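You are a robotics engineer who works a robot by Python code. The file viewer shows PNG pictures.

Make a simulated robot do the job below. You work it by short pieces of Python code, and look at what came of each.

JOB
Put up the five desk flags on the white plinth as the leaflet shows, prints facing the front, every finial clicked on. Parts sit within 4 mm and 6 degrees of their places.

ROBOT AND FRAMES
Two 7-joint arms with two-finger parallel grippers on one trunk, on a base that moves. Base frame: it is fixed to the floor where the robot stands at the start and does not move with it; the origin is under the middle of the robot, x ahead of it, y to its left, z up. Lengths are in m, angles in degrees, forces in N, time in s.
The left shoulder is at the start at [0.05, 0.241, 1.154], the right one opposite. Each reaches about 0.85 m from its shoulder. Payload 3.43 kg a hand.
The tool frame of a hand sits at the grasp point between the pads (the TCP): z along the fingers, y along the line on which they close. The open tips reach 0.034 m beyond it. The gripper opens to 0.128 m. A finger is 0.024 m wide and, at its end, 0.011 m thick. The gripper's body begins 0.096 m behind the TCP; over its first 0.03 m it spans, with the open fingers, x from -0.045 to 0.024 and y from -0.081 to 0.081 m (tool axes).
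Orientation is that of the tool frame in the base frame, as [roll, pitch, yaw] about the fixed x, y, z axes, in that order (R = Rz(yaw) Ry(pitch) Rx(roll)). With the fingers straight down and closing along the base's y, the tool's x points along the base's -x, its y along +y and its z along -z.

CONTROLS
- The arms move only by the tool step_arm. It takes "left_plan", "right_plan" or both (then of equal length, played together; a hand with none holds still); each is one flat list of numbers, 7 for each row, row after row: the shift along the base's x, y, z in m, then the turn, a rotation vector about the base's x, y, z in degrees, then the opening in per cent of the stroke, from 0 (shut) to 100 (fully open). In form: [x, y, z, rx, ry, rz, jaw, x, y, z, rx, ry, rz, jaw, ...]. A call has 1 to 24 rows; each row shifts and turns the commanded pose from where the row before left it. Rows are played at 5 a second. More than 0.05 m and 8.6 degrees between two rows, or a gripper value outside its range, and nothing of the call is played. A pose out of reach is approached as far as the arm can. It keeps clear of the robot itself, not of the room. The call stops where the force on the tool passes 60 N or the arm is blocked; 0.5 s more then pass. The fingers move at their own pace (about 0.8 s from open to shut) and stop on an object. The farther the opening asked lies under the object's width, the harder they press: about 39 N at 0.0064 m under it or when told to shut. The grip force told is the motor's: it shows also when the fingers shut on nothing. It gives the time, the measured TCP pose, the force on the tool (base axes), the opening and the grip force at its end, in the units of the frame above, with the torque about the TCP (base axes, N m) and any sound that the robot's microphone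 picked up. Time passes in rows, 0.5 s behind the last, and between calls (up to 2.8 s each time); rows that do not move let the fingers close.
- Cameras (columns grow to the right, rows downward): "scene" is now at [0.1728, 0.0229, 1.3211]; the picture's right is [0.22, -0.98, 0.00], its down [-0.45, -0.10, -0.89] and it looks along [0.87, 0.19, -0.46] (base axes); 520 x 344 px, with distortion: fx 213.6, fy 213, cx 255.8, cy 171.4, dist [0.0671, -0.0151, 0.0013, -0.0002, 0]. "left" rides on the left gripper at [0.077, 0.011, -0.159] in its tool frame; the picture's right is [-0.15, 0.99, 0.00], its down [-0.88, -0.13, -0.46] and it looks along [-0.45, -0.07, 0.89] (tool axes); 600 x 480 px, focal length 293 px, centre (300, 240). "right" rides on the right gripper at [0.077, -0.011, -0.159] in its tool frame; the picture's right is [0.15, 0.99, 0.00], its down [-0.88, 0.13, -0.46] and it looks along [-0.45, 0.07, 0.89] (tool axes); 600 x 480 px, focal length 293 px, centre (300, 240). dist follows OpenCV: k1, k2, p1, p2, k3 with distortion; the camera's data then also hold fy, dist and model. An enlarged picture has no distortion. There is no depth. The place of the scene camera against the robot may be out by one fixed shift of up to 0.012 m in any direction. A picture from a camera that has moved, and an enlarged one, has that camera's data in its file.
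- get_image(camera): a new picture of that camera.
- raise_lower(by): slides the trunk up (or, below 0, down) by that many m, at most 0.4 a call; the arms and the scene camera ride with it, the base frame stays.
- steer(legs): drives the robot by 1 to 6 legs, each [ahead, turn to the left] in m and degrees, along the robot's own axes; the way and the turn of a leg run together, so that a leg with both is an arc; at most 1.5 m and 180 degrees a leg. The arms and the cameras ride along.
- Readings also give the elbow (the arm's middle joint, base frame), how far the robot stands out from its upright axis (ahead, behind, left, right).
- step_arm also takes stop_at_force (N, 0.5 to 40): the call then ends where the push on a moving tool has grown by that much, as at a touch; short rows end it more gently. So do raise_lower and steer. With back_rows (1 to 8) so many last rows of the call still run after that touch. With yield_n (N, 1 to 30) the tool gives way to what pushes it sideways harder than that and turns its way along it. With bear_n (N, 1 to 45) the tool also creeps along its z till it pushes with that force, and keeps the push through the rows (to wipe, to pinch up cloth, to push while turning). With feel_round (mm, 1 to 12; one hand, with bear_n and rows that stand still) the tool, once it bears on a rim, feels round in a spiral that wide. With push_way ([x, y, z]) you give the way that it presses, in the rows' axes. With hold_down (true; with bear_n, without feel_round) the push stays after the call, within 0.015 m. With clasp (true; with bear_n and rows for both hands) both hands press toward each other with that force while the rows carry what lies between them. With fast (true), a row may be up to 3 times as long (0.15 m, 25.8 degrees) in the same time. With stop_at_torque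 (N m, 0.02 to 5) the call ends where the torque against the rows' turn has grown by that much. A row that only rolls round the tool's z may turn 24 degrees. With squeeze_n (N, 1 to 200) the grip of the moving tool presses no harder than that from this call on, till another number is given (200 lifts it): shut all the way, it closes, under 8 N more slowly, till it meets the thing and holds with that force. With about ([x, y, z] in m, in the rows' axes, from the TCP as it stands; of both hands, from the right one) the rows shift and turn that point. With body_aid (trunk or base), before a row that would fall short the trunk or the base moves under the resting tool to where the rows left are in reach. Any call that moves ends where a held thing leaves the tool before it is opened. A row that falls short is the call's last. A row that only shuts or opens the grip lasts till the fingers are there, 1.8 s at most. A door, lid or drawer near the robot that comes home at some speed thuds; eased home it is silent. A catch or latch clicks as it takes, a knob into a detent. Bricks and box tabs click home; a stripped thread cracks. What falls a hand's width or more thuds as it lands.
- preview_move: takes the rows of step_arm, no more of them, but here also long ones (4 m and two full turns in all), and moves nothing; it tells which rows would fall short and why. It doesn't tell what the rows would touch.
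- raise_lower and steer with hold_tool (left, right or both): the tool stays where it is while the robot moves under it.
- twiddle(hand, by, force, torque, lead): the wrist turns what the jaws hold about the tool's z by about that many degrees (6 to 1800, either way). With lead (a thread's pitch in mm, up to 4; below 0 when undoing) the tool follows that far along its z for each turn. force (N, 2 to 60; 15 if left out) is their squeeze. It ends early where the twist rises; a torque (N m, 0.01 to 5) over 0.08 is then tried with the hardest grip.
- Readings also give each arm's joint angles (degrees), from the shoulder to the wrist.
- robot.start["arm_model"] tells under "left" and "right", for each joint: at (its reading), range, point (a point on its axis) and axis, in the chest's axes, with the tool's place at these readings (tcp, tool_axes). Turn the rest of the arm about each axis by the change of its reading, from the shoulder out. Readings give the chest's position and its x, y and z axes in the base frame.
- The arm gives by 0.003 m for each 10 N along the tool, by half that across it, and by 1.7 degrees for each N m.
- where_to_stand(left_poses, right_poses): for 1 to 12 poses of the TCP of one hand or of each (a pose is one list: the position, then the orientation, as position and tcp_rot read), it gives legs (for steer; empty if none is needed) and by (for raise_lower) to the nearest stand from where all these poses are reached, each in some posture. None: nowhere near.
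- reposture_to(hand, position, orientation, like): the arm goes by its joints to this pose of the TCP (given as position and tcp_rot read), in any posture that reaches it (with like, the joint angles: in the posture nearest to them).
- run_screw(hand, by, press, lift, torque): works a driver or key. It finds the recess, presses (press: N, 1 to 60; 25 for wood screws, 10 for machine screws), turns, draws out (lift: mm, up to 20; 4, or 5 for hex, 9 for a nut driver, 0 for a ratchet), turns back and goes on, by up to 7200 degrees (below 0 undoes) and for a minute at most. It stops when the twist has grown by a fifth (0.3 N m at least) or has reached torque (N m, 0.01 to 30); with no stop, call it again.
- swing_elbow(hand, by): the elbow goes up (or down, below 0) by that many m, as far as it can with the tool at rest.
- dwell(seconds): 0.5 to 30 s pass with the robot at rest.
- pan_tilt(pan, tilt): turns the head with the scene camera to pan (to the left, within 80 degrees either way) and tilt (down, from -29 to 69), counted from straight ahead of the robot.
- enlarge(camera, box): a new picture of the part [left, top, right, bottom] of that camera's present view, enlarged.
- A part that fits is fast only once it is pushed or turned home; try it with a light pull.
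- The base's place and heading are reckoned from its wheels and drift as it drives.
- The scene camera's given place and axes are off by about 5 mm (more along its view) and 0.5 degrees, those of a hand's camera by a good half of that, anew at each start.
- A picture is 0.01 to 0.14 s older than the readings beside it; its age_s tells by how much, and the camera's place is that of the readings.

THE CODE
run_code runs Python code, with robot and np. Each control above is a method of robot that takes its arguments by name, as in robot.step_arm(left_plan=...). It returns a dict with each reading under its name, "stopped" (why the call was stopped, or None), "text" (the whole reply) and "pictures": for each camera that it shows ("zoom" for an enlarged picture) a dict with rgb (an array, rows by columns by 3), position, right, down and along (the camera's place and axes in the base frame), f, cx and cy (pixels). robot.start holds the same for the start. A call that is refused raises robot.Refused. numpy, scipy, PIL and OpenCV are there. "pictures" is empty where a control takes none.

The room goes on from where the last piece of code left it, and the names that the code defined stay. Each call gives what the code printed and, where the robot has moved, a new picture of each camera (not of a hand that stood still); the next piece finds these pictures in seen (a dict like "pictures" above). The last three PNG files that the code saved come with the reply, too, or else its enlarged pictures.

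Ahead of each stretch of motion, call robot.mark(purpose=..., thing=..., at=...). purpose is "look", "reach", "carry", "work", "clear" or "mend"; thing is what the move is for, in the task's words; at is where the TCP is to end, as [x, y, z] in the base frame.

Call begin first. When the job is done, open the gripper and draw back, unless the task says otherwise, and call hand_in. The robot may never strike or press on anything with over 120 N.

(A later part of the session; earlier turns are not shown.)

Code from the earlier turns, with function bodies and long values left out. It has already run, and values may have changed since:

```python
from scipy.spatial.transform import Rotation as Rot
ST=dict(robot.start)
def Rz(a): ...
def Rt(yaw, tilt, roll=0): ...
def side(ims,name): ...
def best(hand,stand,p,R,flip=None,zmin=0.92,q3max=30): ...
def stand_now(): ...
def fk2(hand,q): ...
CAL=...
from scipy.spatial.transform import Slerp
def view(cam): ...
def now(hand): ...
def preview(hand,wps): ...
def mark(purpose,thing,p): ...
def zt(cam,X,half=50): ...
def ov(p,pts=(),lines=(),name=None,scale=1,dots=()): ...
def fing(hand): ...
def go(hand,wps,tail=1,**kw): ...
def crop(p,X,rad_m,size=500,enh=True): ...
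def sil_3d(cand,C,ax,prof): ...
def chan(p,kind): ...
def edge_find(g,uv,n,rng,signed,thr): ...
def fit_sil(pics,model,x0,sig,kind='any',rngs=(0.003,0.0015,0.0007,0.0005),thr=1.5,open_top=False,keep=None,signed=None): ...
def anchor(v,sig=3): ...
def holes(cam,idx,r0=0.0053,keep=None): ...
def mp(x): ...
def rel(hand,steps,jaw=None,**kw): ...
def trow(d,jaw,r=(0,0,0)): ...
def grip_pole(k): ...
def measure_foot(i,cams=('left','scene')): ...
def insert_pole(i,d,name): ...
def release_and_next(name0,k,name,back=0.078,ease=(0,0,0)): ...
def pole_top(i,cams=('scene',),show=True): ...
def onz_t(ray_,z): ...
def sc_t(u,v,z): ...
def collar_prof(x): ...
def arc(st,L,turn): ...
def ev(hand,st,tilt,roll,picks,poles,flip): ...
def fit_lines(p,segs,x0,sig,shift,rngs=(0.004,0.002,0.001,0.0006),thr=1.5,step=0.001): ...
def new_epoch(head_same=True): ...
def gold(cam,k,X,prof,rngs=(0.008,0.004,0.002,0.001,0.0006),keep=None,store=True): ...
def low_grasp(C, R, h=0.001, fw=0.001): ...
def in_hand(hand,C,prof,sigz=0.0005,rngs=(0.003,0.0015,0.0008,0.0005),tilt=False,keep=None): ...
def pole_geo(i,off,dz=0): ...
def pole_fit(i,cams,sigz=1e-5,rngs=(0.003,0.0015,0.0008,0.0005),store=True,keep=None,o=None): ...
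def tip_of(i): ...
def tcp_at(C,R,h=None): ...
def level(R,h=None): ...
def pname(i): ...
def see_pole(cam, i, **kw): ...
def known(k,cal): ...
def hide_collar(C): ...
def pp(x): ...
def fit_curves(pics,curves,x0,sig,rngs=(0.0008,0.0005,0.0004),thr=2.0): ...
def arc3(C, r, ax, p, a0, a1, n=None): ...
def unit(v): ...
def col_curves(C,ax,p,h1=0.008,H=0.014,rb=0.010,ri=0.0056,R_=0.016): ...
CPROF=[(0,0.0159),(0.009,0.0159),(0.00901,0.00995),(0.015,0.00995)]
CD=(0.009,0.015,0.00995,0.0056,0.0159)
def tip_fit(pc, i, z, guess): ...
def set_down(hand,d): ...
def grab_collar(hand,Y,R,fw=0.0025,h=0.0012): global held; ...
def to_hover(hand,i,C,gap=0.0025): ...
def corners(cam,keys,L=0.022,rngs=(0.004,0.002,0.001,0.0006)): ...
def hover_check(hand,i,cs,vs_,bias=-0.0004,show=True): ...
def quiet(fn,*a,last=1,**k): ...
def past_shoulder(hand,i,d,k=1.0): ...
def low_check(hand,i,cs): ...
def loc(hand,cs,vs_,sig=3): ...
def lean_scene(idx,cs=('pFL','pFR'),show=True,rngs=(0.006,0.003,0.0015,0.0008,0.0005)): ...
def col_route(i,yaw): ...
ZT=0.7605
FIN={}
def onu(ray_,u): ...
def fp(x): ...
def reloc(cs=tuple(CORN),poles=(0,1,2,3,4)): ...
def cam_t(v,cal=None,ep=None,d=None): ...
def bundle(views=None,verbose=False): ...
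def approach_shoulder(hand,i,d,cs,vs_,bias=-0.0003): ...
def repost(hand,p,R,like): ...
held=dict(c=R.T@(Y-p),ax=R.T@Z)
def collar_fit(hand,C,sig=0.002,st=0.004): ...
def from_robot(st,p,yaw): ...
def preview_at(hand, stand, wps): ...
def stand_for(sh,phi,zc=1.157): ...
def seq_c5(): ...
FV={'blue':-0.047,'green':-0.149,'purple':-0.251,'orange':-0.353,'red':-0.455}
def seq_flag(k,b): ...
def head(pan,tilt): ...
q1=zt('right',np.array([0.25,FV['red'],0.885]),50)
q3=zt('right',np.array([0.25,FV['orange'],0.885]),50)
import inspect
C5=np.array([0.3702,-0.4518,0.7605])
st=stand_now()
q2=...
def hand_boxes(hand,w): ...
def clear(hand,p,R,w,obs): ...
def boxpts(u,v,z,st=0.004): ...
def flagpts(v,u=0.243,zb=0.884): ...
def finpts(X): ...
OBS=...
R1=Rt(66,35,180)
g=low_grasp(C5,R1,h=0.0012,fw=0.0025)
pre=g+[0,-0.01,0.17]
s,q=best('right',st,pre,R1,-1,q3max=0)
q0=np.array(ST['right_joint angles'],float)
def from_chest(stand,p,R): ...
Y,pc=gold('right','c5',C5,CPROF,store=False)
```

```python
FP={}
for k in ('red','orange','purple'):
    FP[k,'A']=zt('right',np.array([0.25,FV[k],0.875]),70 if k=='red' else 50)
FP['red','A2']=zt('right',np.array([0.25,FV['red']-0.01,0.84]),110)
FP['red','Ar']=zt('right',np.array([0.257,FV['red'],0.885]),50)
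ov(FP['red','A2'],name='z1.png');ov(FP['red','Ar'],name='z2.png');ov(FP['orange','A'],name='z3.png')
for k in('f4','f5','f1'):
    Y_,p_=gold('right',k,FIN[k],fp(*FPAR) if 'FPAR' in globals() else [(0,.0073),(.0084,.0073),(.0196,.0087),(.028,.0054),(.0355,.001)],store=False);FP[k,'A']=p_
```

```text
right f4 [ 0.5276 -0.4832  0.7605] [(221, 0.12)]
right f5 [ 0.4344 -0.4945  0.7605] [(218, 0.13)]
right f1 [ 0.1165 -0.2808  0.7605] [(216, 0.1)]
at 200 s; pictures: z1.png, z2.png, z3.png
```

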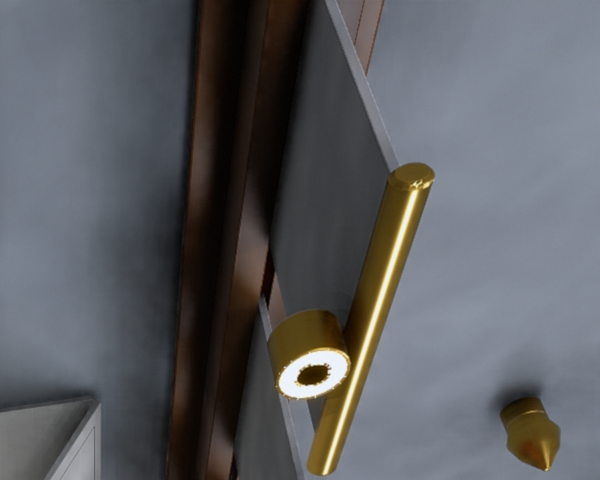

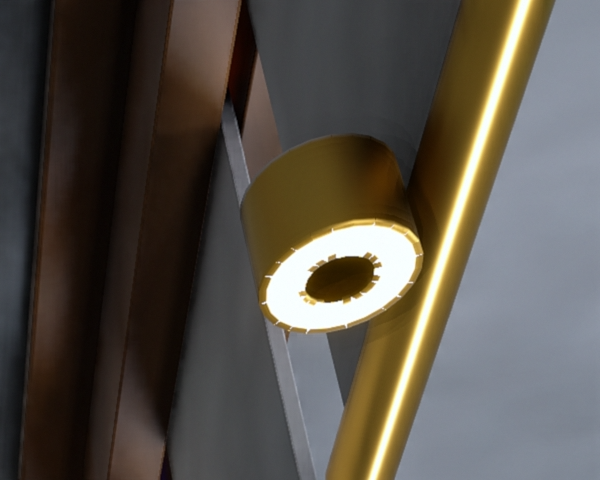

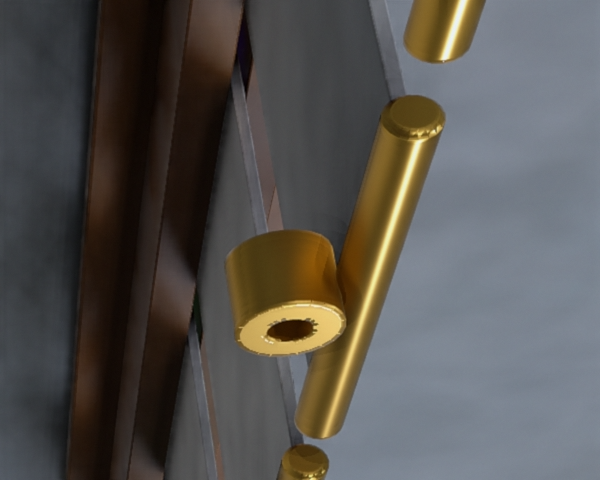

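```python
g=low_grasp(Y,R1,h=0.0012,fw=0.0025)
r=go('right',[(g+[0,0,0.012],R1,40)],stop_at_force=None) if False else go('right',[(g+[0,0,0.012],R1,40)])
Y,pc=gold('right','c5',Y,CPROF,store=False)
ov(crop(pc,Y,0.05,500,False),[Y],fing('right'),dots=pc['dots'],name='z1.png')
p,R=now('right');print(low_grasp(Y,R,h=0.0012,fw=0.0025)-p)
```

```text
t 201.8 stop: None {"right joints allow a turn about the tool's z of": [240.0, -90.0]} 
  p [ 0.3656 -0.4628  0.8102] F [-0.1  0.5  0.6] M [ 0.01 -0.02 -0.02] w 0.0511 0.1 q [17.3, 60.2, 7.0, 49.9, 85.2, -78.0, -73.3] zc 1.1554
  rows 8 err mm [-0.7  0.8  2. ] deg [ 0.03 -0.37 -0.33]
right c5 [ 0.3713 -0.4518  0.7605] [(199, 0.11)]
[ 0.0003 -0.0004 -0.014 ]
at 202 s; pictures: scene, right, z1.png
```

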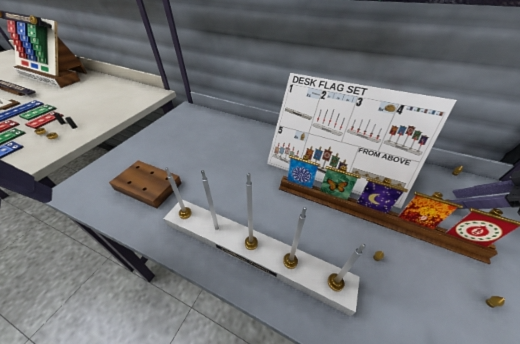

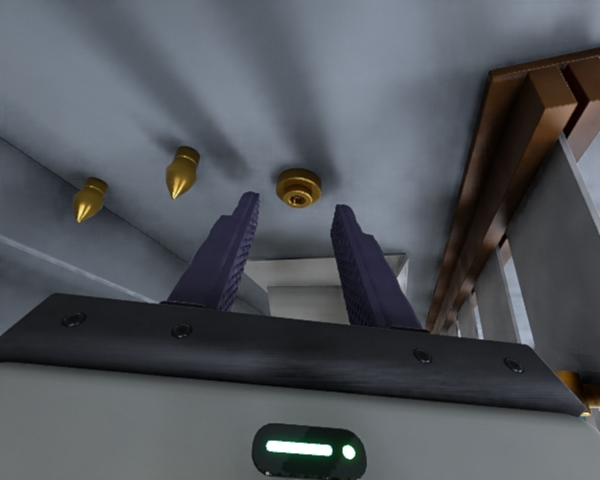

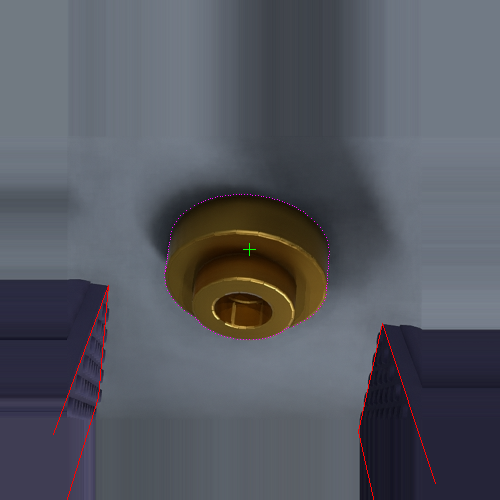

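```python
FPROF0=[(0,.0073),(.0084,.0073),(.0196,.0087),(.028,.0054),(.0355,.001)]
for k in('f4','f5'):
    FP[k,'B']=zt('right',FIN[k]+[0,0,0.017],50)
FP['rack','B']=zt('right',np.array([0.25,-0.495,0.79]),100)
ov(FP['f5','B'],name='z2.png');ov(FP['rack','B'],name='z3.png')
p,R=now('right')
pc=grab_collar('right',Y,R)
p,R=now('right');ov(crop(pc,Y,0.03,400,False),[],dots=pc['dots'],name='z1.png')
```

```text
t 202.9 stop: None {"right joints allow a turn about the tool's z of": [250.0, -90.0]} 
  p [ 0.3663 -0.4637  0.7952] F [-0.1 -0.2 -0.4] M [ 0.    0.01 -0.02] w 0.0511 0.1 q [18.4, 59.0, 6.1, 47.4, 84.5, -77.0, -75.3] zc 1.1554
t 203.6 stop: None {'left_mean force': [0.04, 0.1, -0.35], 'right_mean force': [0.15, -0.04, -0.16], "right joints allow a turn about the tool's z of": [250.0, -90.0]} 
  p [ 0.3663 -0.4637  0.7952] F [ 0.2 -0.3  0.3] M [-0.03  0.03 -0.01] w 0.0304 39.4 q [18.4, 59.0, 6.1, 47.4, 84.5, -77.0, -75.3] zc 1.1554
collar fit [-0.32 -1.    0.73 -0.32  2.21] [(161, 190, 0.054)] [ 0.0102 -0.0001  0.0359]
[ 0.0004 -0.0008 -0.0005] {'c': array([ 0.0102, -0.0001,  0.0359]), 'ax': array([-0.5739, -0.0065, -0.8189])}
at 204 s; pictures: scene, right, z2.png, z3.png, z1.png
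```

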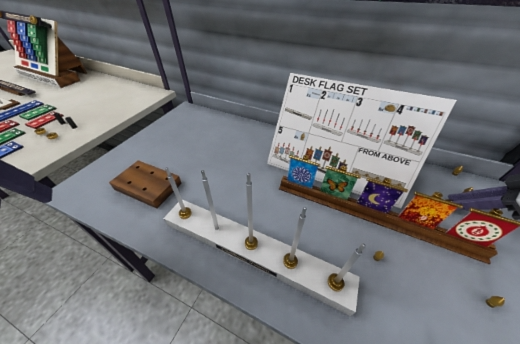

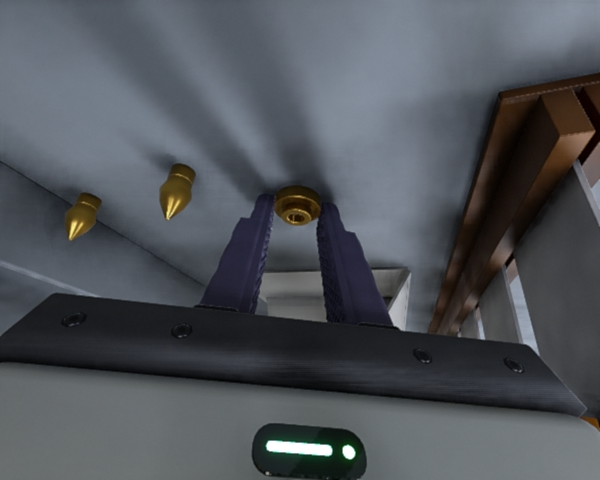

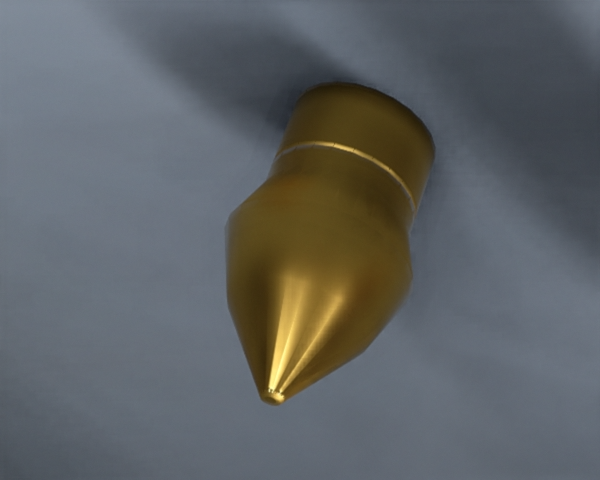

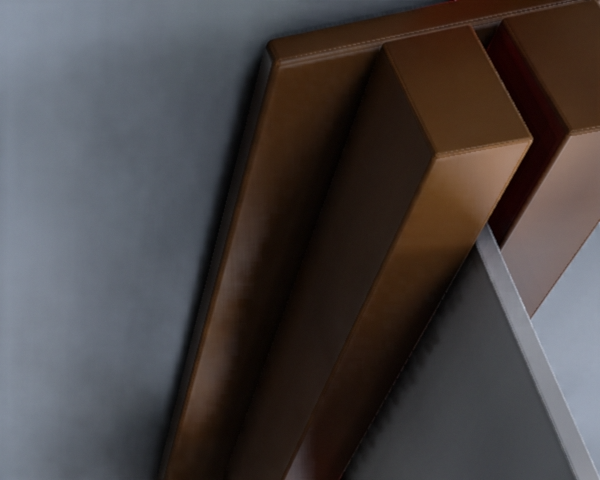

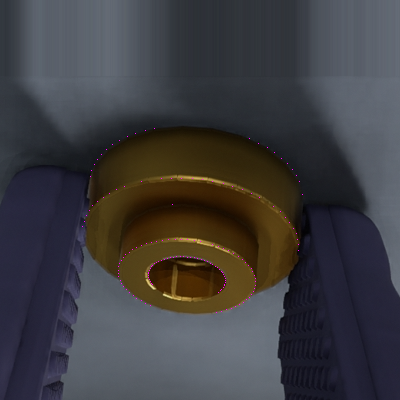

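```python
def polepts(i):
    V=known('V%d'%i,CAL);return boxpts((V[0]-.004,V[0]+.004),(V[1]-.004,V[1]+.004),(0.796,V[2]+0.023),0.008)
OB2={'p%d'%i:polepts(i) for i in range(5)}
for yaw in (10,15,20,25,30,35):
    R2=level(Rt(yaw,35,180));lo=tcp_at(known('h1',CAL),R2);hi=tcp_at(tip_of(1)+[0,0,0.014],R2)
    c=clear('right',lo,R2,0.054,{k:OB2[k] for k in('p0','p2','p1')})
    print(yaw,c,[ (round(s,1),None if q is None else q.round(0)) for s,q in (best('right',stand_now(),x,R2,-1,q3max=30) for x in (lo,hi))])
p,R=now('right')
R2=level(Rt(25,35,180));hi=tcp_at(tip_of(1)+[0,0,0.014],R2)
wps=[(p+[0,0,0.17],R),((0.25,-0.33,1.05),Rt(55,35,180)),((0.09,-0.02,1.13),Rt(35,35,180)),(hi+[0,0,0.05],R2),(hi,R2)]
print(preview('right',wps+[(tcp_at(known('h1',CAL),R2),R2)]))
def path_clear(hand,wps,w,obs,n=12,start=None):
    p0,R0=start or now(hand);out=[]
    for wp in wps:
        sl=Slerp([0,1],Rot.from_matrix([R0,wp[1]]));b=(9,)
        for t in np.linspace(0,1,n):
            c=clear(hand,p0+(np.array(wp[0])-p0)*t,sl(t).as_matrix(),w,obs);k=min(c,key=lambda k:c[k][0])
            if c[k][0]<b[0]: b=(c[k][0],k,c[k][1],round(t,2))
        out.append(b);p0,R0=np.array(wp[0]),wp[1]
    return out
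print(path_clear('right',wps,0.03,{**{k:OBS[k] for k in('red','orange','leaflet')},**{k:OB2[k] for k in('p0','p2','p3','p4')}}))
```

```text
10 {'p0': (0.038, 'fin1'), 'p2': (0.029, 'body'), 'p1': (0.022, 'tip-1')} [(np.float64(18.2), array([  78.,   -5., -103.,   90.,   48.,  -97.,  120.])), (np.float64(18.9), array([116.,  -4., -98.,  93.,  84., -96., 116.]))]
15 {'p0': (0.04, 'fin1'), 'p2': (0.025, 'body'), 'p1': (0.022, 'tip-1')} [(np.float64(20.1), array([  78.,   -3., -103.,   93.,   46.,  -95.,  117.])), (np.float64(21.3), array([116.,  -2., -98.,  96.,  83., -94., 112.]))]
20 {'p0': (0.043, 'fin1'), 'p2': (0.022, 'body'), 'p1': (0.022, 'tip1')} [(np.float64(22.2), array([  78.,   -0., -103.,   96.,   44.,  -93.,  114.])), (np.float64(23.6), array([117.,   1., -98.,  99.,  82., -91., 109.]))]
25 {'p0': (0.046, 'fin1'), 'p2': (0.019, 'body'), 'p1': (0.021, 'tip-1')} [(np.float64(24.5), array([  78.,    2., -103.,   99.,   43.,  -91.,  110.])), (np.float64(25.8), array([117.,   3., -98., 102.,  82., -88., 105.]))]
30 {'p0': (0.05, 'tip1'), 'p2': (0.014, 'body'), 'p1': (0.021, 'tip-1')} [(np.float64(27.0), array([  78.,    4., -103.,  101.,   41.,  -88.,  106.])), (np.float64(28.1), array([118.,   5., -98., 104.,  81., -85., 102.]))]
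35 {'p0': (0.051, 'tip1'), 'p2': (0.01, 'body'), 'p1': (0.021, 'tip-1')} [(np.float64(29.7), array([  78.,    7., -103.,  104.,   40.,  -85.,  102.])), (np.float64(30.5), array([118.,   7., -99., 106.,  80., -82.,  98.]))]
every row is in reach
[(0.025, 'red', 'body', np.float64(0.0)), (0.055, 'leaflet', 'tip1', np.float64(0.64)), (0.065, 'leaflet', 'tip-1', np.float64(0.0)), (0.063, 'p2', 'tip-1', np.float64(0.73)), (0.043, 'p2', 'fin-1', np.float64(1.0))]
at 204 s; pictures: scene
```

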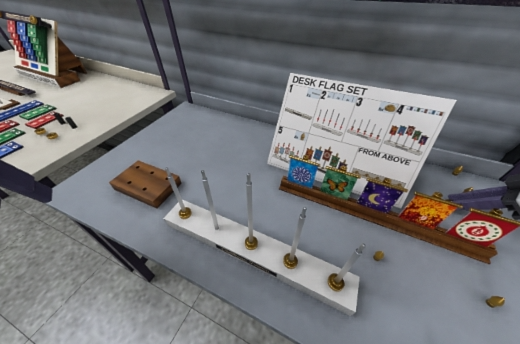

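```python
R2=level(Rt(20,35,180));hi=tcp_at(tip_of(1)+[0,0,0.014],R2)
wps=[(p+[0,0,0.17],R),((0.25,-0.33,1.06),Rt(55,35,180)),((0.09,-0.02,1.13),Rt(32,35,180)),(hi+[0,0,0.05],R2),(hi,R2)]
t=preview('right',wps+[(tcp_at(known('h1',CAL),R2),R2)]);print(t)
if t.startswith('every'):
    mark('carry','fifth collar',tcp_at(known('h1',CAL),R2))
    r=go('right',wps,rnd=0.06,tail=2)
    loc('right',['pBL','pFL'],[0,1,2]);p,R=now('right')
    C,ax,pc=collar_fit('right',p+R@held['c'],sig=0.0006);print(C-tip_of(1),ax)
    ov(crop(pc,C,0.03,400,False),[tip_of(1)],dots=pc['dots'],name='z1.png')
```

```text
every row is in reach
t 209.4 stop: None {"right joints allow a turn about the tool's z of": [70.0, -280.0]} 
  p [-0.0118  0.0918  1.0813] F [0.3 0.2 0.5] M [-0.01  0.03  0.  ] w 0.0304 38.9 q [114.1, 2.1, -90.0, 99.6, 80.5, -98.7, 108.2] zc 1.1548
t 210.3 stop: None {'left_mean force': [0.05, -0.23, -0.28], 'right_mean force': [-0.01, 0.16, -0.27], "right joints allow a turn about the tool's z of": [60.0, -280.0]} 
  p [-0.0135  0.0936  1.0517] F [ 0.2 -0.4  1. ] M [0.02 0.03 0.  ] w 0.0304 39.0 q [111.3, 1.4, -92.3, 100.9, 77.9, -97.3, 110.6] zc 1.1547
  rows 28 err mm [-1.8 -0.6 -1.4] deg [0.4  0.04 0.32]
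right pBL [ 0.44 -0.31] (28, 38, 0.01) True
right pFL [ 0.52 -0.21] (38, 38, 0.01) True
pole 0 ['right'] off mm [ 0.71 -0.5 ] dz -0.0 [(282, 0.05)]
pole 1 ['right'] off mm [ 0.71 -0.46] dz -0.0 [(233, 0.04)]
pole 2 ['right'] off mm [ 0.32 -0.  ] dz 0.0 [(348, 0.04)]
d [-1.4  0.3  0.6] [-0.07 -0.15 -0.01]
collar fit [-0.06 -0.01  0.12  2.05  0.38] [(178, 190, 0.033)] [ 0.0101 -0.0001  0.0358]
[-0.0033 -0.0001  0.0134] [ 0.0002 -0.0053  1.    ]
at 210 s; pictures: scene, right, z1.png
```

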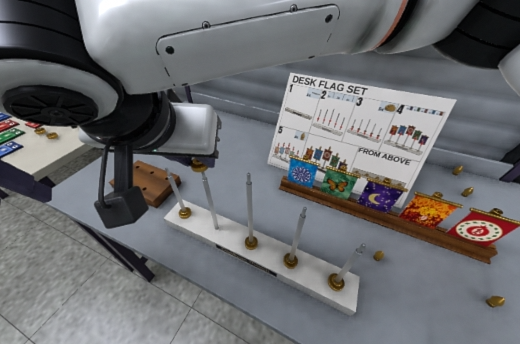

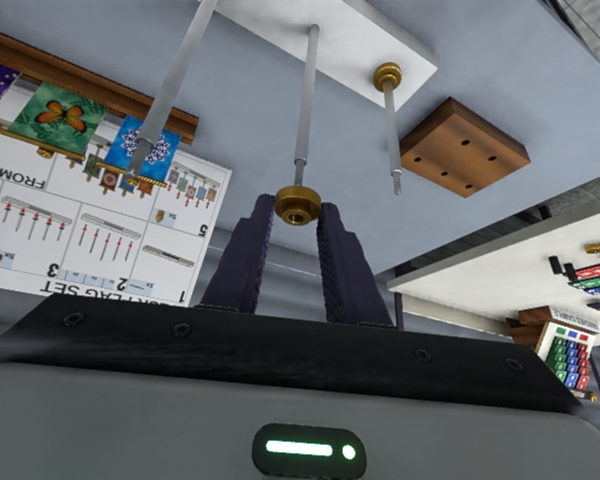

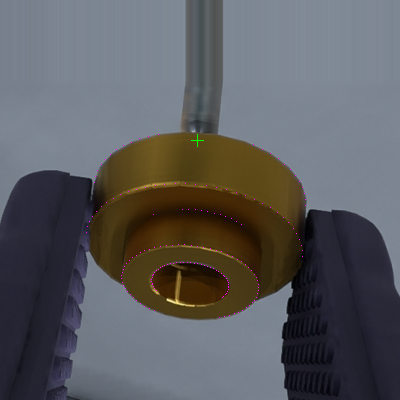

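```python
held['c']=R.T@(C-p)
r=to_hover('right',1,C,gap=0.002)
d=quiet(hover_check,'right',1,['pBL','pFL'],[0,2],bias=-0.0003,last=3)
```

```text
t 212.2 stop: None {"right joints allow a turn about the tool's z of": [70.0, -280.0]} 
  p [-0.0081  0.094   1.0159] F [-0.2 -0.1  1.4] M [-0.02  0.01 -0.02] w 0.0304 39.2 q [108.6, 1.4, -96.5, 102.2, 74.6, -94.2, 112.8] zc 1.1553
d [-0.4  0.1  0.2] [ 0.02 -0.14 -0.06]
collar fit [ 0.01  0.   -0.    1.79  0.29] [(177, 190, 0.031)] [ 0.0101 -0.0001  0.0358]
tip fit [(85, 86, 0.03)]
C-shoulder [ 1.66 -0.    0.45] tip off [ 1.76  0.06 -0.3 ]
at 212 s; pictures: scene, right, z1.png
```

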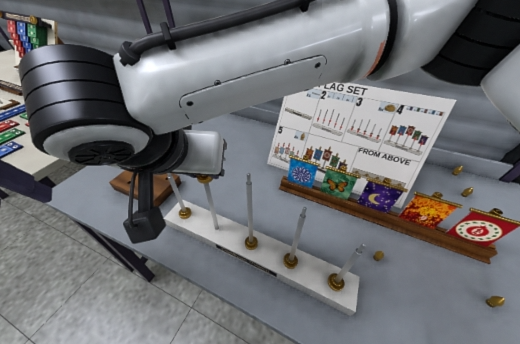

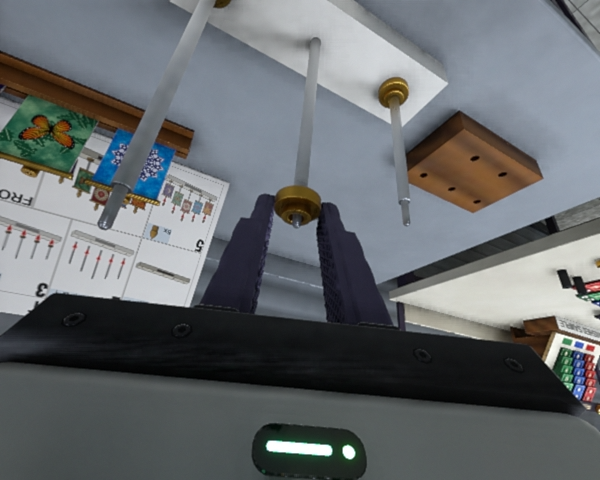

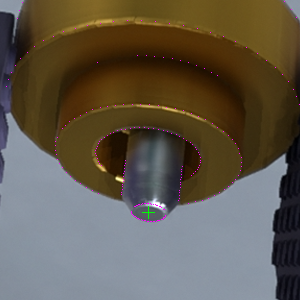

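```python
print(lean_scene([0,1,2],cs=('pFL','pFR','pBR')))
p,R=now('right');print((p+R@held['c']-known('V1',CAL))*1000)
S,pics=pole_fit(1,['right'],store=False)
```

```text
pole 0 ['scene'] off mm [ 0.06 -0.26] dz 0.0 [(150, 0.07)]
pole 1 ['scene'] off mm [-2.7  -3.81] dz -0.0 [(135, 0.31)]
pole 2 ['scene'] off mm [-0.35  0.51] dz -0.0 [(233, 0.05)]
[array([ 0.0001, -0.0003]), array([-0.0027, -0.0038]), array([-0.0004,  0.0005])]
[3.2422 0.0492 0.1491]
pole 1 ['right'] off mm [-1.12 -1.16] dz -0.0 [(212, 0.1)]
at 212 s; pictures: z1.png
```

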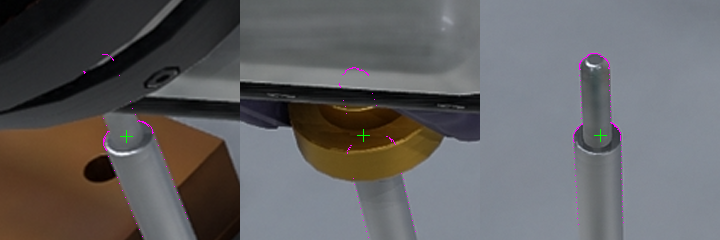

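```python
r=rel('right',[(-0.0015,0,0.0005),(-0.0012,0,0.0002),(0,0,0)])
d=quiet(hover_check,'right',1,['pBL','pFL'],[0,2],bias=-0.0003,last=3)
p,R=now('right');print((p+R@held['c']-known('V1',CAL))*1000)
```

```text
t 212.9 stop: None {"right joints allow a turn about the tool's z of": [60.0, -280.0]} 
  p [-0.0122  0.094   1.017 ] F [-0.8  0.8 -1. ] M [ 0.05 -0.    0.02] w 0.0304 39.4 q [108.7, 1.1, -96.1, 102.5, 74.8, -94.5, 113.3] zc 1.1551
d [-0.6 -0.3 -0.1] [-0.07 -0.13 -0.09]
collar fit [-0.02 -0.01  0.02  1.87  0.46] [(177, 190, 0.033)] [ 0.0101 -0.0001  0.0358]
tip fit [(86, 86, 0.03)]
C-shoulder [-0.95 -0.25  1.27] tip off [-0.27  0.01 -0.3 ]
[-1.1692 -0.2297  0.9434]
at 213 s; pictures: scene, right, z1.png
```

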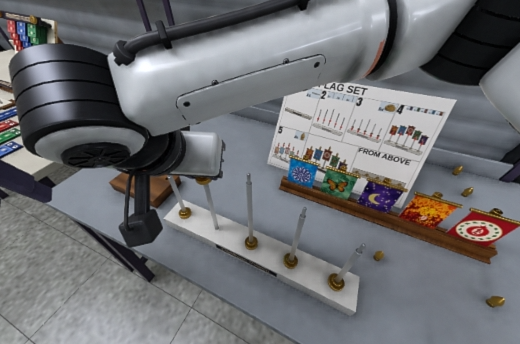

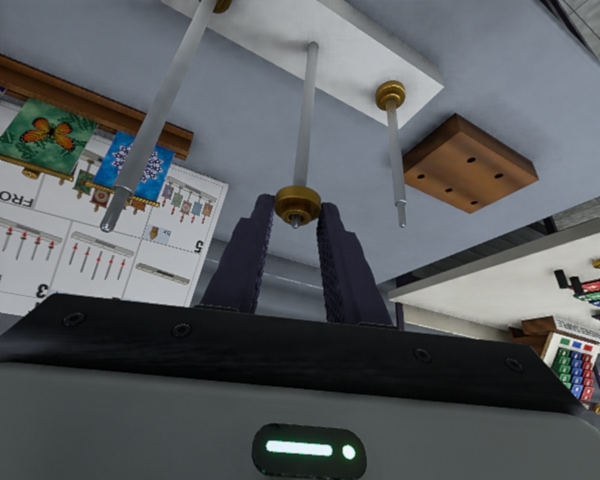

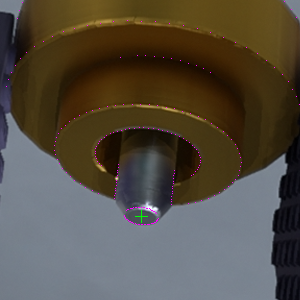

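```python
r=past_shoulder('right',1,np.array([-0.0001,-0.0002,d[2]]))
```

```text
t 214.6 stop: stopped in row 5 (right hand): the force on the tool changed by as much as was asked; the commanded pose now lies on the row's line, as far along as the tool got {"right joints allow a turn about the tool's z of": [60.0, -280.0], 'stopped in row 5 (right hand)': "the force on the tool changed by as much as was asked; the commanded pose now lies on the row's line, as far along as the tool got"} 
  p [-0.0119  0.0948  1.0162] F [-0.3  0.1  1. ] M [-0.03 -0.   -0.03] w 0.0304 39.1 q [108.5, 1.0, -96.1, 102.2, 74.7, -94.5, 113.2] zc 1.1551
[-0.3635  0.8972  0.2088]
at 215 s; pictures: scene
```

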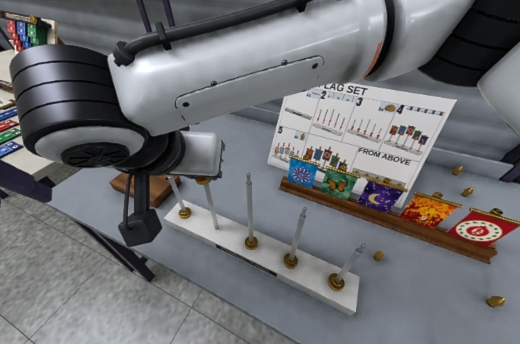

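```python
d=quiet(hover_check,'right',1,['pBL','pFL'],[0,2],bias=-0.0003,last=3)
p,R=now('right');print((p+R@held['c']-known('V1',CAL))*1000)
```

```text
d [-0.8  0.1 -0.1] [-0.03 -0.12 -0.07]
collar fit [-0.02 -0.01  0.03  1.63  0.28] [(176, 190, 0.033)] [ 0.0101 -0.0001  0.0358]
tip fit [(86, 86, 0.031)]
C-shoulder [-1.71  0.57  0.48] tip off [ 0.64  0.46 -0.3 ]
[-1.1118  0.9994  0.15  ]
at 215 s; pictures: z1.png
```

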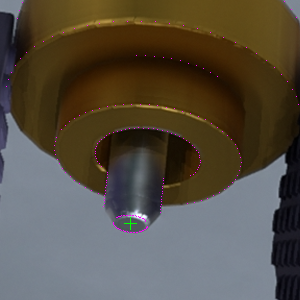

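```python
r=rel('right',[(0.0003,-0.0002,0.0007),(0.0007,-0.0005,0),(0,0,0)])
d=quiet(hover_check,'right',1,['pBL','pFL'],[0,2],bias=-0.0003,last=3)
p,R=now('right');print((p+R@held['c']-known('V1',CAL))*1000)
```

```text
t 215.2 stop: None {"right joints allow a turn about the tool's z of": [60.0, -280.0]} 
  p [-0.0114  0.0939  1.0167] F [-0.4  1.2 -0.1] M [-0.01  0.01  0.01] w 0.0304 38.3 q [108.5, 1.2, -96.0, 102.4, 74.7, -94.6, 113.2] zc 1.1551
d [-0.8  0.   0.4] [-0.03 -0.12 -0.05]
collar fit [ 0.   -0.01  0.01  1.74  0.27] [(180, 190, 0.035)] [ 0.0101 -0.0001  0.0358]
tip fit [(86, 86, 0.029)]
C-shoulder [-1.14 -0.17  1.43] tip off [ 0.67  0.12 -0.3 ]
[-0.5371 -0.055   1.1219]
at 215 s; pictures: scene, z1.png
```

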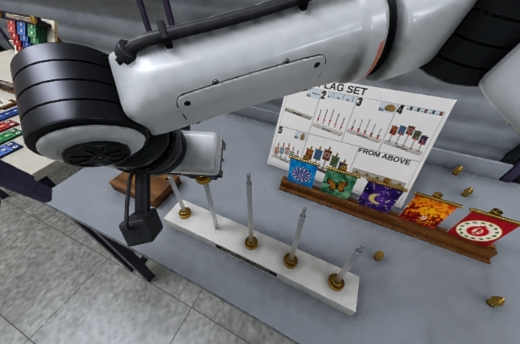

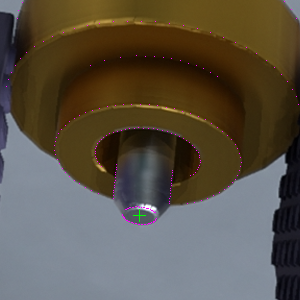

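```python
r=rel('right',[(0.0008,-0.0004,-0.0006),(0,0,0)])
d=quiet(hover_check,'right',1,['pBL','pFL'],[0,2],bias=-0.0003,last=3)
p,R=now('right');e=(p+R@held['c']-known('V1',CAL));print(e*1000)
m=(d[:2]*0.65+e[:2]*0.35)
if np.linalg.norm(m)<0.0006:
    r=past_shoulder('right',1,np.r_[m*0.7,d[2]])
```

```text
t 215.7 stop: None {"right joints allow a turn about the tool's z of": [60.0, -280.0]} 
  p [-0.0102  0.093   1.0164] F [-1.1 -0.1 -0.6] M [ 0.01  0.06 -0.01] w 0.0304 38.8 q [108.5, 1.4, -96.1, 102.6, 74.6, -94.6, 113.3] zc 1.1551
d [-1.4  0.1 -0.3] [-0.04 -0.08 -0.  ]
collar fit [-0.01 -0.    0.01  1.74  0.32] [(175, 190, 0.032)] [ 0.0101 -0.0001  0.0358]
tip fit [(86, 86, 0.03)]
C-shoulder [-0.52 -0.99  0.52] tip off [ 0.63  0.15 -0.3 ]
[ 0.054  -0.8572  0.2066]
at 216 s; pictures: scene, z1.png
```

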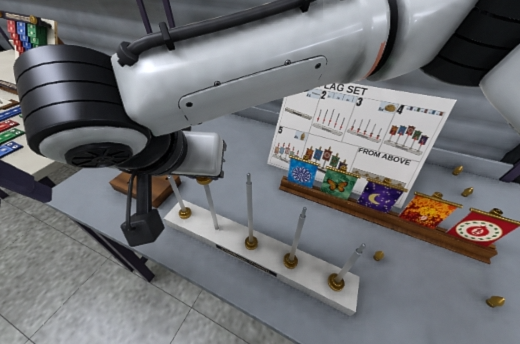

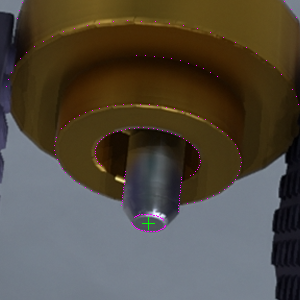

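```python
r=past_shoulder('right',1,np.array([-0.0003,-0.00045,d[2]]))
if r['stopped']:
    d=quiet(hover_check,'right',1,['pBL','pFL'],[0,2],bias=-0.0003,last=3)
```

```text
t 217.1 stop: stopped in row 4 (right hand): the force on the tool changed by as much as was asked; the commanded pose now lies on the row's line, as far along as the tool got {"right joints allow a turn about the tool's z of": [70.0, -280.0], 'stopped in row 4 (right hand)': "the force on the tool changed by as much as was asked; the commanded pose now lies on the row's line, as far along as the tool got"} 
  p [-0.0088  0.0926  1.0163] F [ 0.4  0.1 -0.2] M [-0.01 -0.01  0.02] w 0.0304 38.8 q [108.4, 1.6, -96.1, 102.6, 74.5, -94.6, 113.1] zc 1.1551
[ 2.7556 -1.372   0.3351]
d [-1.3  0.2 -0.2] [-0.03 -0.06  0.01]
collar fit [ 0.02  0.    0.01  1.05 -0.08] [(172, 190, 0.03)] [ 0.0101 -0.0001  0.0358]
tip fit [(86, 86, 0.035)]
C-shoulder [ 0.82 -1.45  0.42] tip off [ 0.72  0.32 -0.3 ]
at 217 s; pictures: scene, z1.png
```

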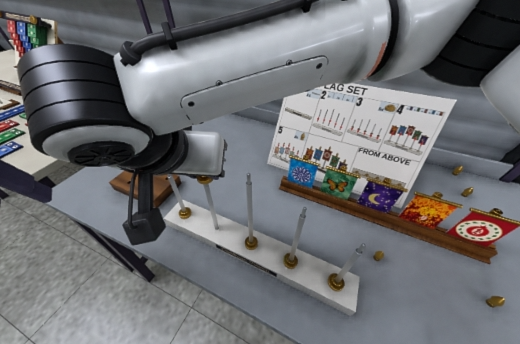

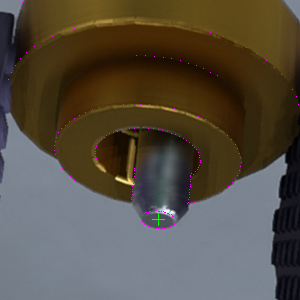

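```python
r=rel('right',[(0,0.0002,0.0013),(0,0,0),(0,0,0)])
d=quiet(hover_check,'right',1,['pBL','pFL'],[0,2],bias=-0.0003,last=3)
p,R=now('right');e=(p+R@held['c']-known('V1',CAL));print(e*1000)
```

```text
t 217.7 stop: None {'left_mean force': [-0.47, 0.24, -0.07], 'right_mean force': [-0.24, -0.55, -0.28], "right joints allow a turn about the tool's z of": [70.0, -280.0]} 
  p [-0.0093  0.0927  1.0165] F [-0.5  0.   0.6] M [0.02 0.01 0.04] w 0.0304 38.7 q [108.4, 1.6, -96.0, 102.6, 74.6, -94.6, 113.0] zc 1.1551
d [-0.8  0.2  0.5] [-0.   -0.14 -0.05]
collar fit [ 0.03  0.   -0.01  1.57  0.03] [(173, 190, 0.03)] [ 0.0101 -0.0001  0.0358]
tip fit [(86, 86, 0.033)]
C-shoulder [ 0.76 -1.3   1.38] tip off [ 0.8   0.19 -0.3 ]
[ 1.4509 -1.1306  1.0869]
at 218 s; pictures: scene, z1.png
```

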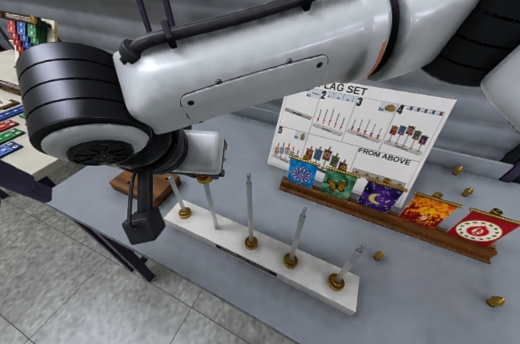

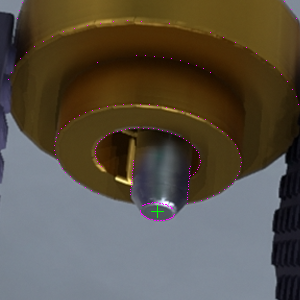

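```python
r=rel('right',[(-0.0005,0.0008,-0.0002),(0,0,0)])
d=quiet(hover_check,'right',1,['pBL','pFL'],[0,2],bias=-0.0003,last=3)
p,R=now('right');e=(p+R@held['c']-known('V1',CAL));print(e*1000)
m=(d[:2]*0.75+e[:2]*0.25)
if np.linalg.norm(m)<0.0005:
    r=past_shoulder('right',1,np.r_[0,0,d[2]])
```

```text
t 218.2 stop: None {"right joints allow a turn about the tool's z of": [70.0, -280.0]} 
  p [-0.01    0.0936  1.0165] F [ 0.2  0.6 -0.4] M [ 0.02 -0.01 -0.02] w 0.0304 39.2 q [108.4, 1.4, -96.0, 102.4, 74.6, -94.6, 113.0] zc 1.1551
d [-0.5  0.2  0.6] [-0.   -0.16 -0.05]
collar fit [-0.01 -0.01  0.02  1.68  0.15] [(170, 190, 0.032)] [ 0.0101 -0.0001  0.0358]
tip fit [(86, 86, 0.033)]
C-shoulder [ 0.36 -0.31  1.49] tip off [ 0.82  0.18 -0.3 ]
[ 1.1177 -0.1388  1.1677]
at 218 s; pictures: scene, z1.png
```

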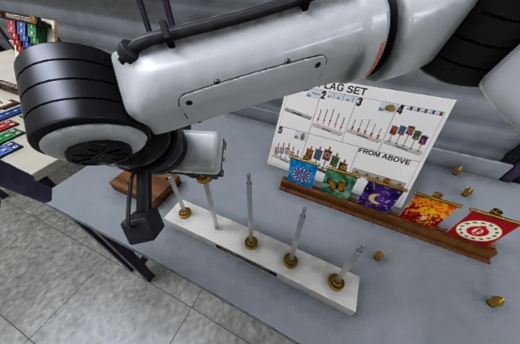

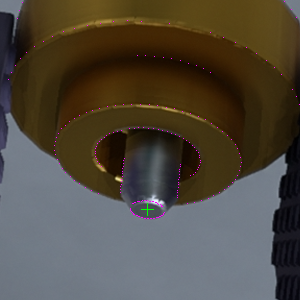

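```python
r=rel('right',[(-0.0007,0.0001,-0.0002),(0,0,0)])
d=quiet(hover_check,'right',1,['pBL','pFL'],[0,2],bias=0.0001,last=3)
p,R=now('right');e=(p+R@held['c']-known('V1',CAL));print(e*1000)
m=(d[:2]*0.6+e[:2]*0.4)
if np.linalg.norm(m)<0.0005:
    r=past_shoulder('right',1,np.r_[0,0,d[2]])
```

```text
t 218.7 stop: None {"right joints allow a turn about the tool's z of": [70.0, -280.0]} 
  p [-0.0111  0.0943  1.017 ] F [-0.5  0.7 -0.8] M [ 0.    0.01 -0.03] w 0.0304 39.1 q [108.4, 1.2, -95.9, 102.3, 74.6, -94.7, 113.1] zc 1.1551
d [-1.  0. -0.] [-0.06 -0.12 -0.05]
collar fit [ 0.   -0.    0.01  1.79  0.36] [(177, 190, 0.032)] [ 0.0101 -0.0001  0.0358]
tip fit [(86, 86, 0.028)]
C-shoulder [-0.52  0.49  0.91] tip off [ 0.09 -0.12  0.1 ]
[-0.4398  0.3889  1.0045]
at 219 s; pictures: scene, z1.png
```

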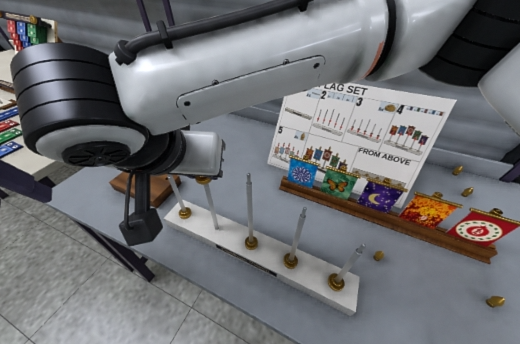

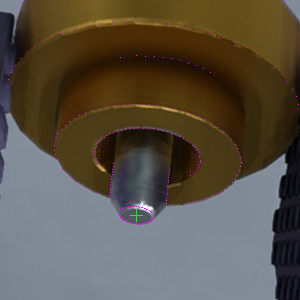

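```python
r=past_shoulder('right',1,np.array([-0.0002,0.00015,d[2]]))
if r['stopped']:
    d=quiet(hover_check,'right',1,['pBL','pFL'],[0,2],bias=0.0001,last=3)
```

```text
t 220.3 stop: None {"right joints allow a turn about the tool's z of": [70.0, -290.0]} 
  p [-0.0108  0.0954  1.0018] F [ 0.6 -0.5 -0.5] M [-0.   -0.04  0.02] w 0.0304 38.7 q [106.9, 0.8, -97.3, 102.5, 72.9, -93.9, 114.2] zc 1.1551
[  0.7223   1.4746 -14.1888]
at 220 s; pictures: scene, right
```

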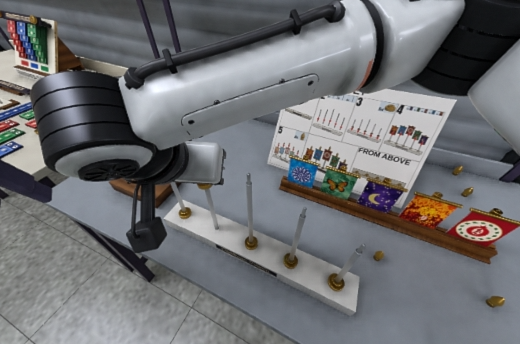

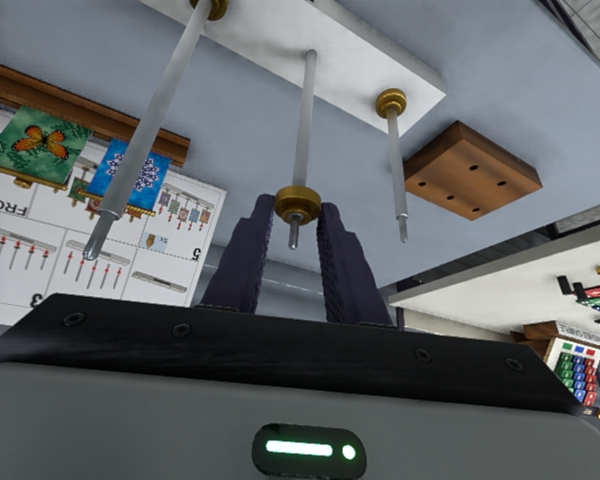

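```python
p,R=now('right');R2=level(R)
tgt=tcp_at(known('h1',CAL)+[0.0006,-0.0002,0.02],R2)
print(preview('right',[(tgt,R2),(tgt-[0,0,0.02],R2)]))
r=go('right',[(tgt,R2)],vmax=0.018,stop_at_force=None) if False else go('right',[(tgt,R2)],vmax=0.018)
d=low_check('right',1,['pBL','pFL'])
```

```text
every row is in reach
t 223.0 stop: None {"right joints allow a turn about the tool's z of": [110.0, -190.0]} 
  p [-0.0121  0.0938  0.8518] F [-0.1 -0.4  0. ] M [-0.03  0.02 -0.02] w 0.0304 39.1 q [93.2, -3.6, -112.4, 99.2, 58.7, -85.0, 122.8] zc 1.1525
  rows 11 err mm [-1.1 -0.2  0.8] deg [-0.3   0.19  0.02]
right pBL [0.31 0.07] (27, 38, 0.02) True
right pFL [ 0.15 -0.07] (38, 38, 0.01) True
d [-0.1  0.2 -0.1] [-0.    0.04 -0.02]
collar fit [-0.05 -0.03  0.04  2.99  1.09] [(168, 190, 0.054)] [ 0.0102 -0.0001  0.0358]
C-hole [-0.76 -0.37 20.6 ] [0.0071 0.0063 1.    ]
at 223 s; pictures: scene, right, z1.png
```

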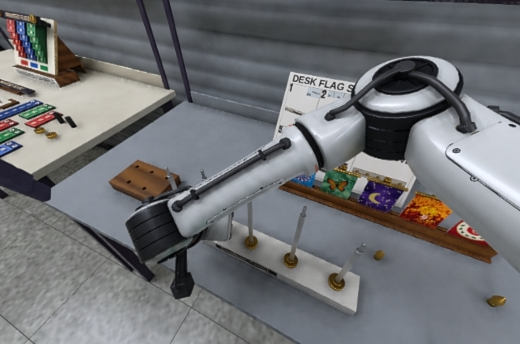

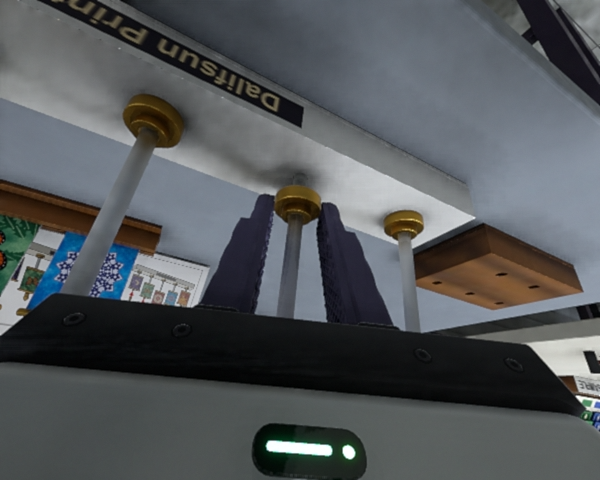

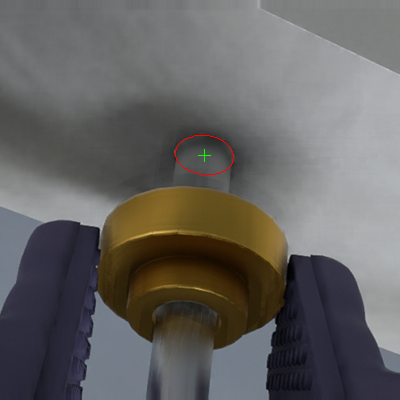

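```python
r=set_down('right',d*[0.7,0.7,1])
d=quiet(low_check,'right',1,['pBL','pFL'],last=1)
S,pics=pole_fit(1,['scene'],store=False)
ov(crop(pics[0],known('V1',CAL)+[0,0,.005],0.03,300,False),[known('V1',CAL)],dots=pics[0]['dots'],name='z2.png')
```

```text
t 224.1 stop: None {"right joints allow a turn about the tool's z of": [110.0, -160.0]} 
  p [-0.0108  0.0946  0.8322] F [-0.4  0.1 -0.9] M [0.02 0.   0.  ] w 0.0304 39.3 q [90.9, -4.1, -114.1, 97.6, 56.5, -83.8, 123.4] zc 1.1525
d [-3.8 -5.9  2.2] [ 0.02 -0.06 -0.13]
C-hole [-3.4  -5.76  3.54] [0.0094 0.0047 0.9999]
pole 1 ['scene'] off mm [0.11 0.05] dz -0.0 [(226, 0.07)]
at 224 s; pictures: scene, right, z1.png, z2.png
```

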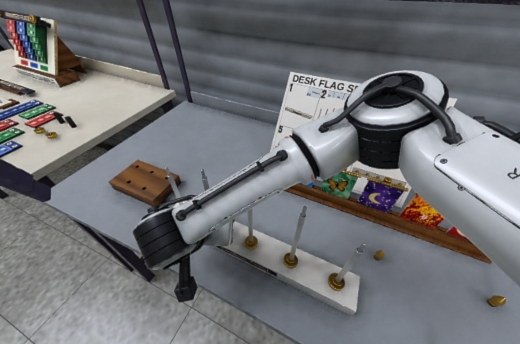

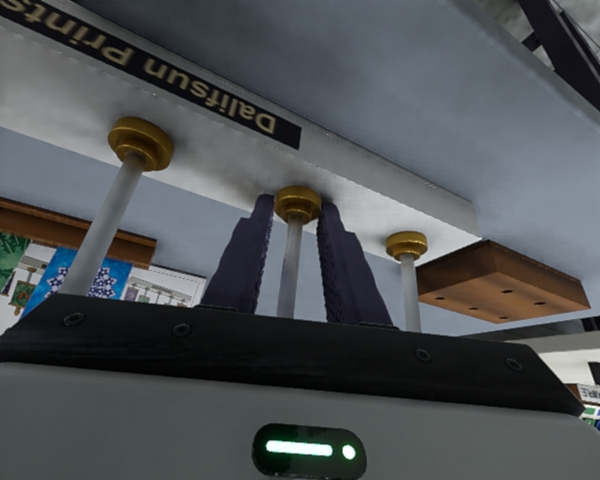

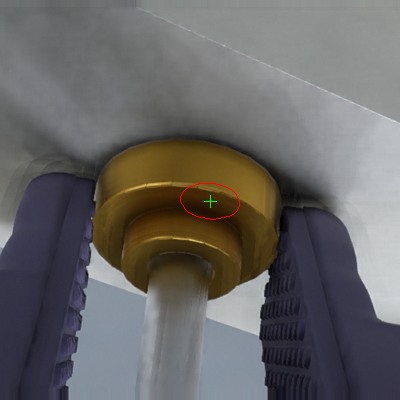

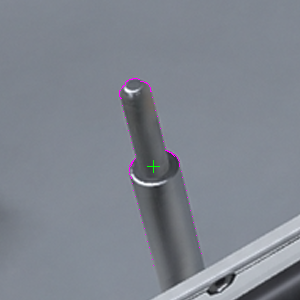

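```python
v=view('right');v['d']=np.zeros(6);v['obs'].pop('pBL',None);v['obs'].pop('pFL',None)
p,R=now('right');print((p+R@held['c']-known('h1',CAL))*1000)
for n in('q1','q2','q3'):
    x=globals().get(n);print(n,type(x),x.keys() if isinstance(x,dict) else '', cam_t(x['v'])[0] if isinstance(x,dict) else '')
side([ov(q1),ov(q2),ov(q3)],'z1.png')
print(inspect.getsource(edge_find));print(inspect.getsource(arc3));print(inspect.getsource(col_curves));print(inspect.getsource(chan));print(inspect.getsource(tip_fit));print(CD)
```

```text
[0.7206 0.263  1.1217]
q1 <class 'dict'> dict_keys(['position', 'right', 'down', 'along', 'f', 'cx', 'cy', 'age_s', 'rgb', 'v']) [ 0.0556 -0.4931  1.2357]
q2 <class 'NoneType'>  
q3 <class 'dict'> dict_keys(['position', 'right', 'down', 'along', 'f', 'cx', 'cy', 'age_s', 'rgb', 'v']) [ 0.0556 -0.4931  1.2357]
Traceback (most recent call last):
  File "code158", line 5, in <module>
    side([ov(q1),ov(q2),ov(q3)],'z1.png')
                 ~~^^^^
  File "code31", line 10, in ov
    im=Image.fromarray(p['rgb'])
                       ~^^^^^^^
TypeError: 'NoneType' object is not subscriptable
at 224 s; pictures: none, as the robot has not moved
```

```python
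side([ov(q1),ov(q3)],'z1.png')
print(CD)
```

```text
(0.009, 0.015, 0.00995, 0.0056, 0.0159)
at 224 s; pictures: z1.png
```

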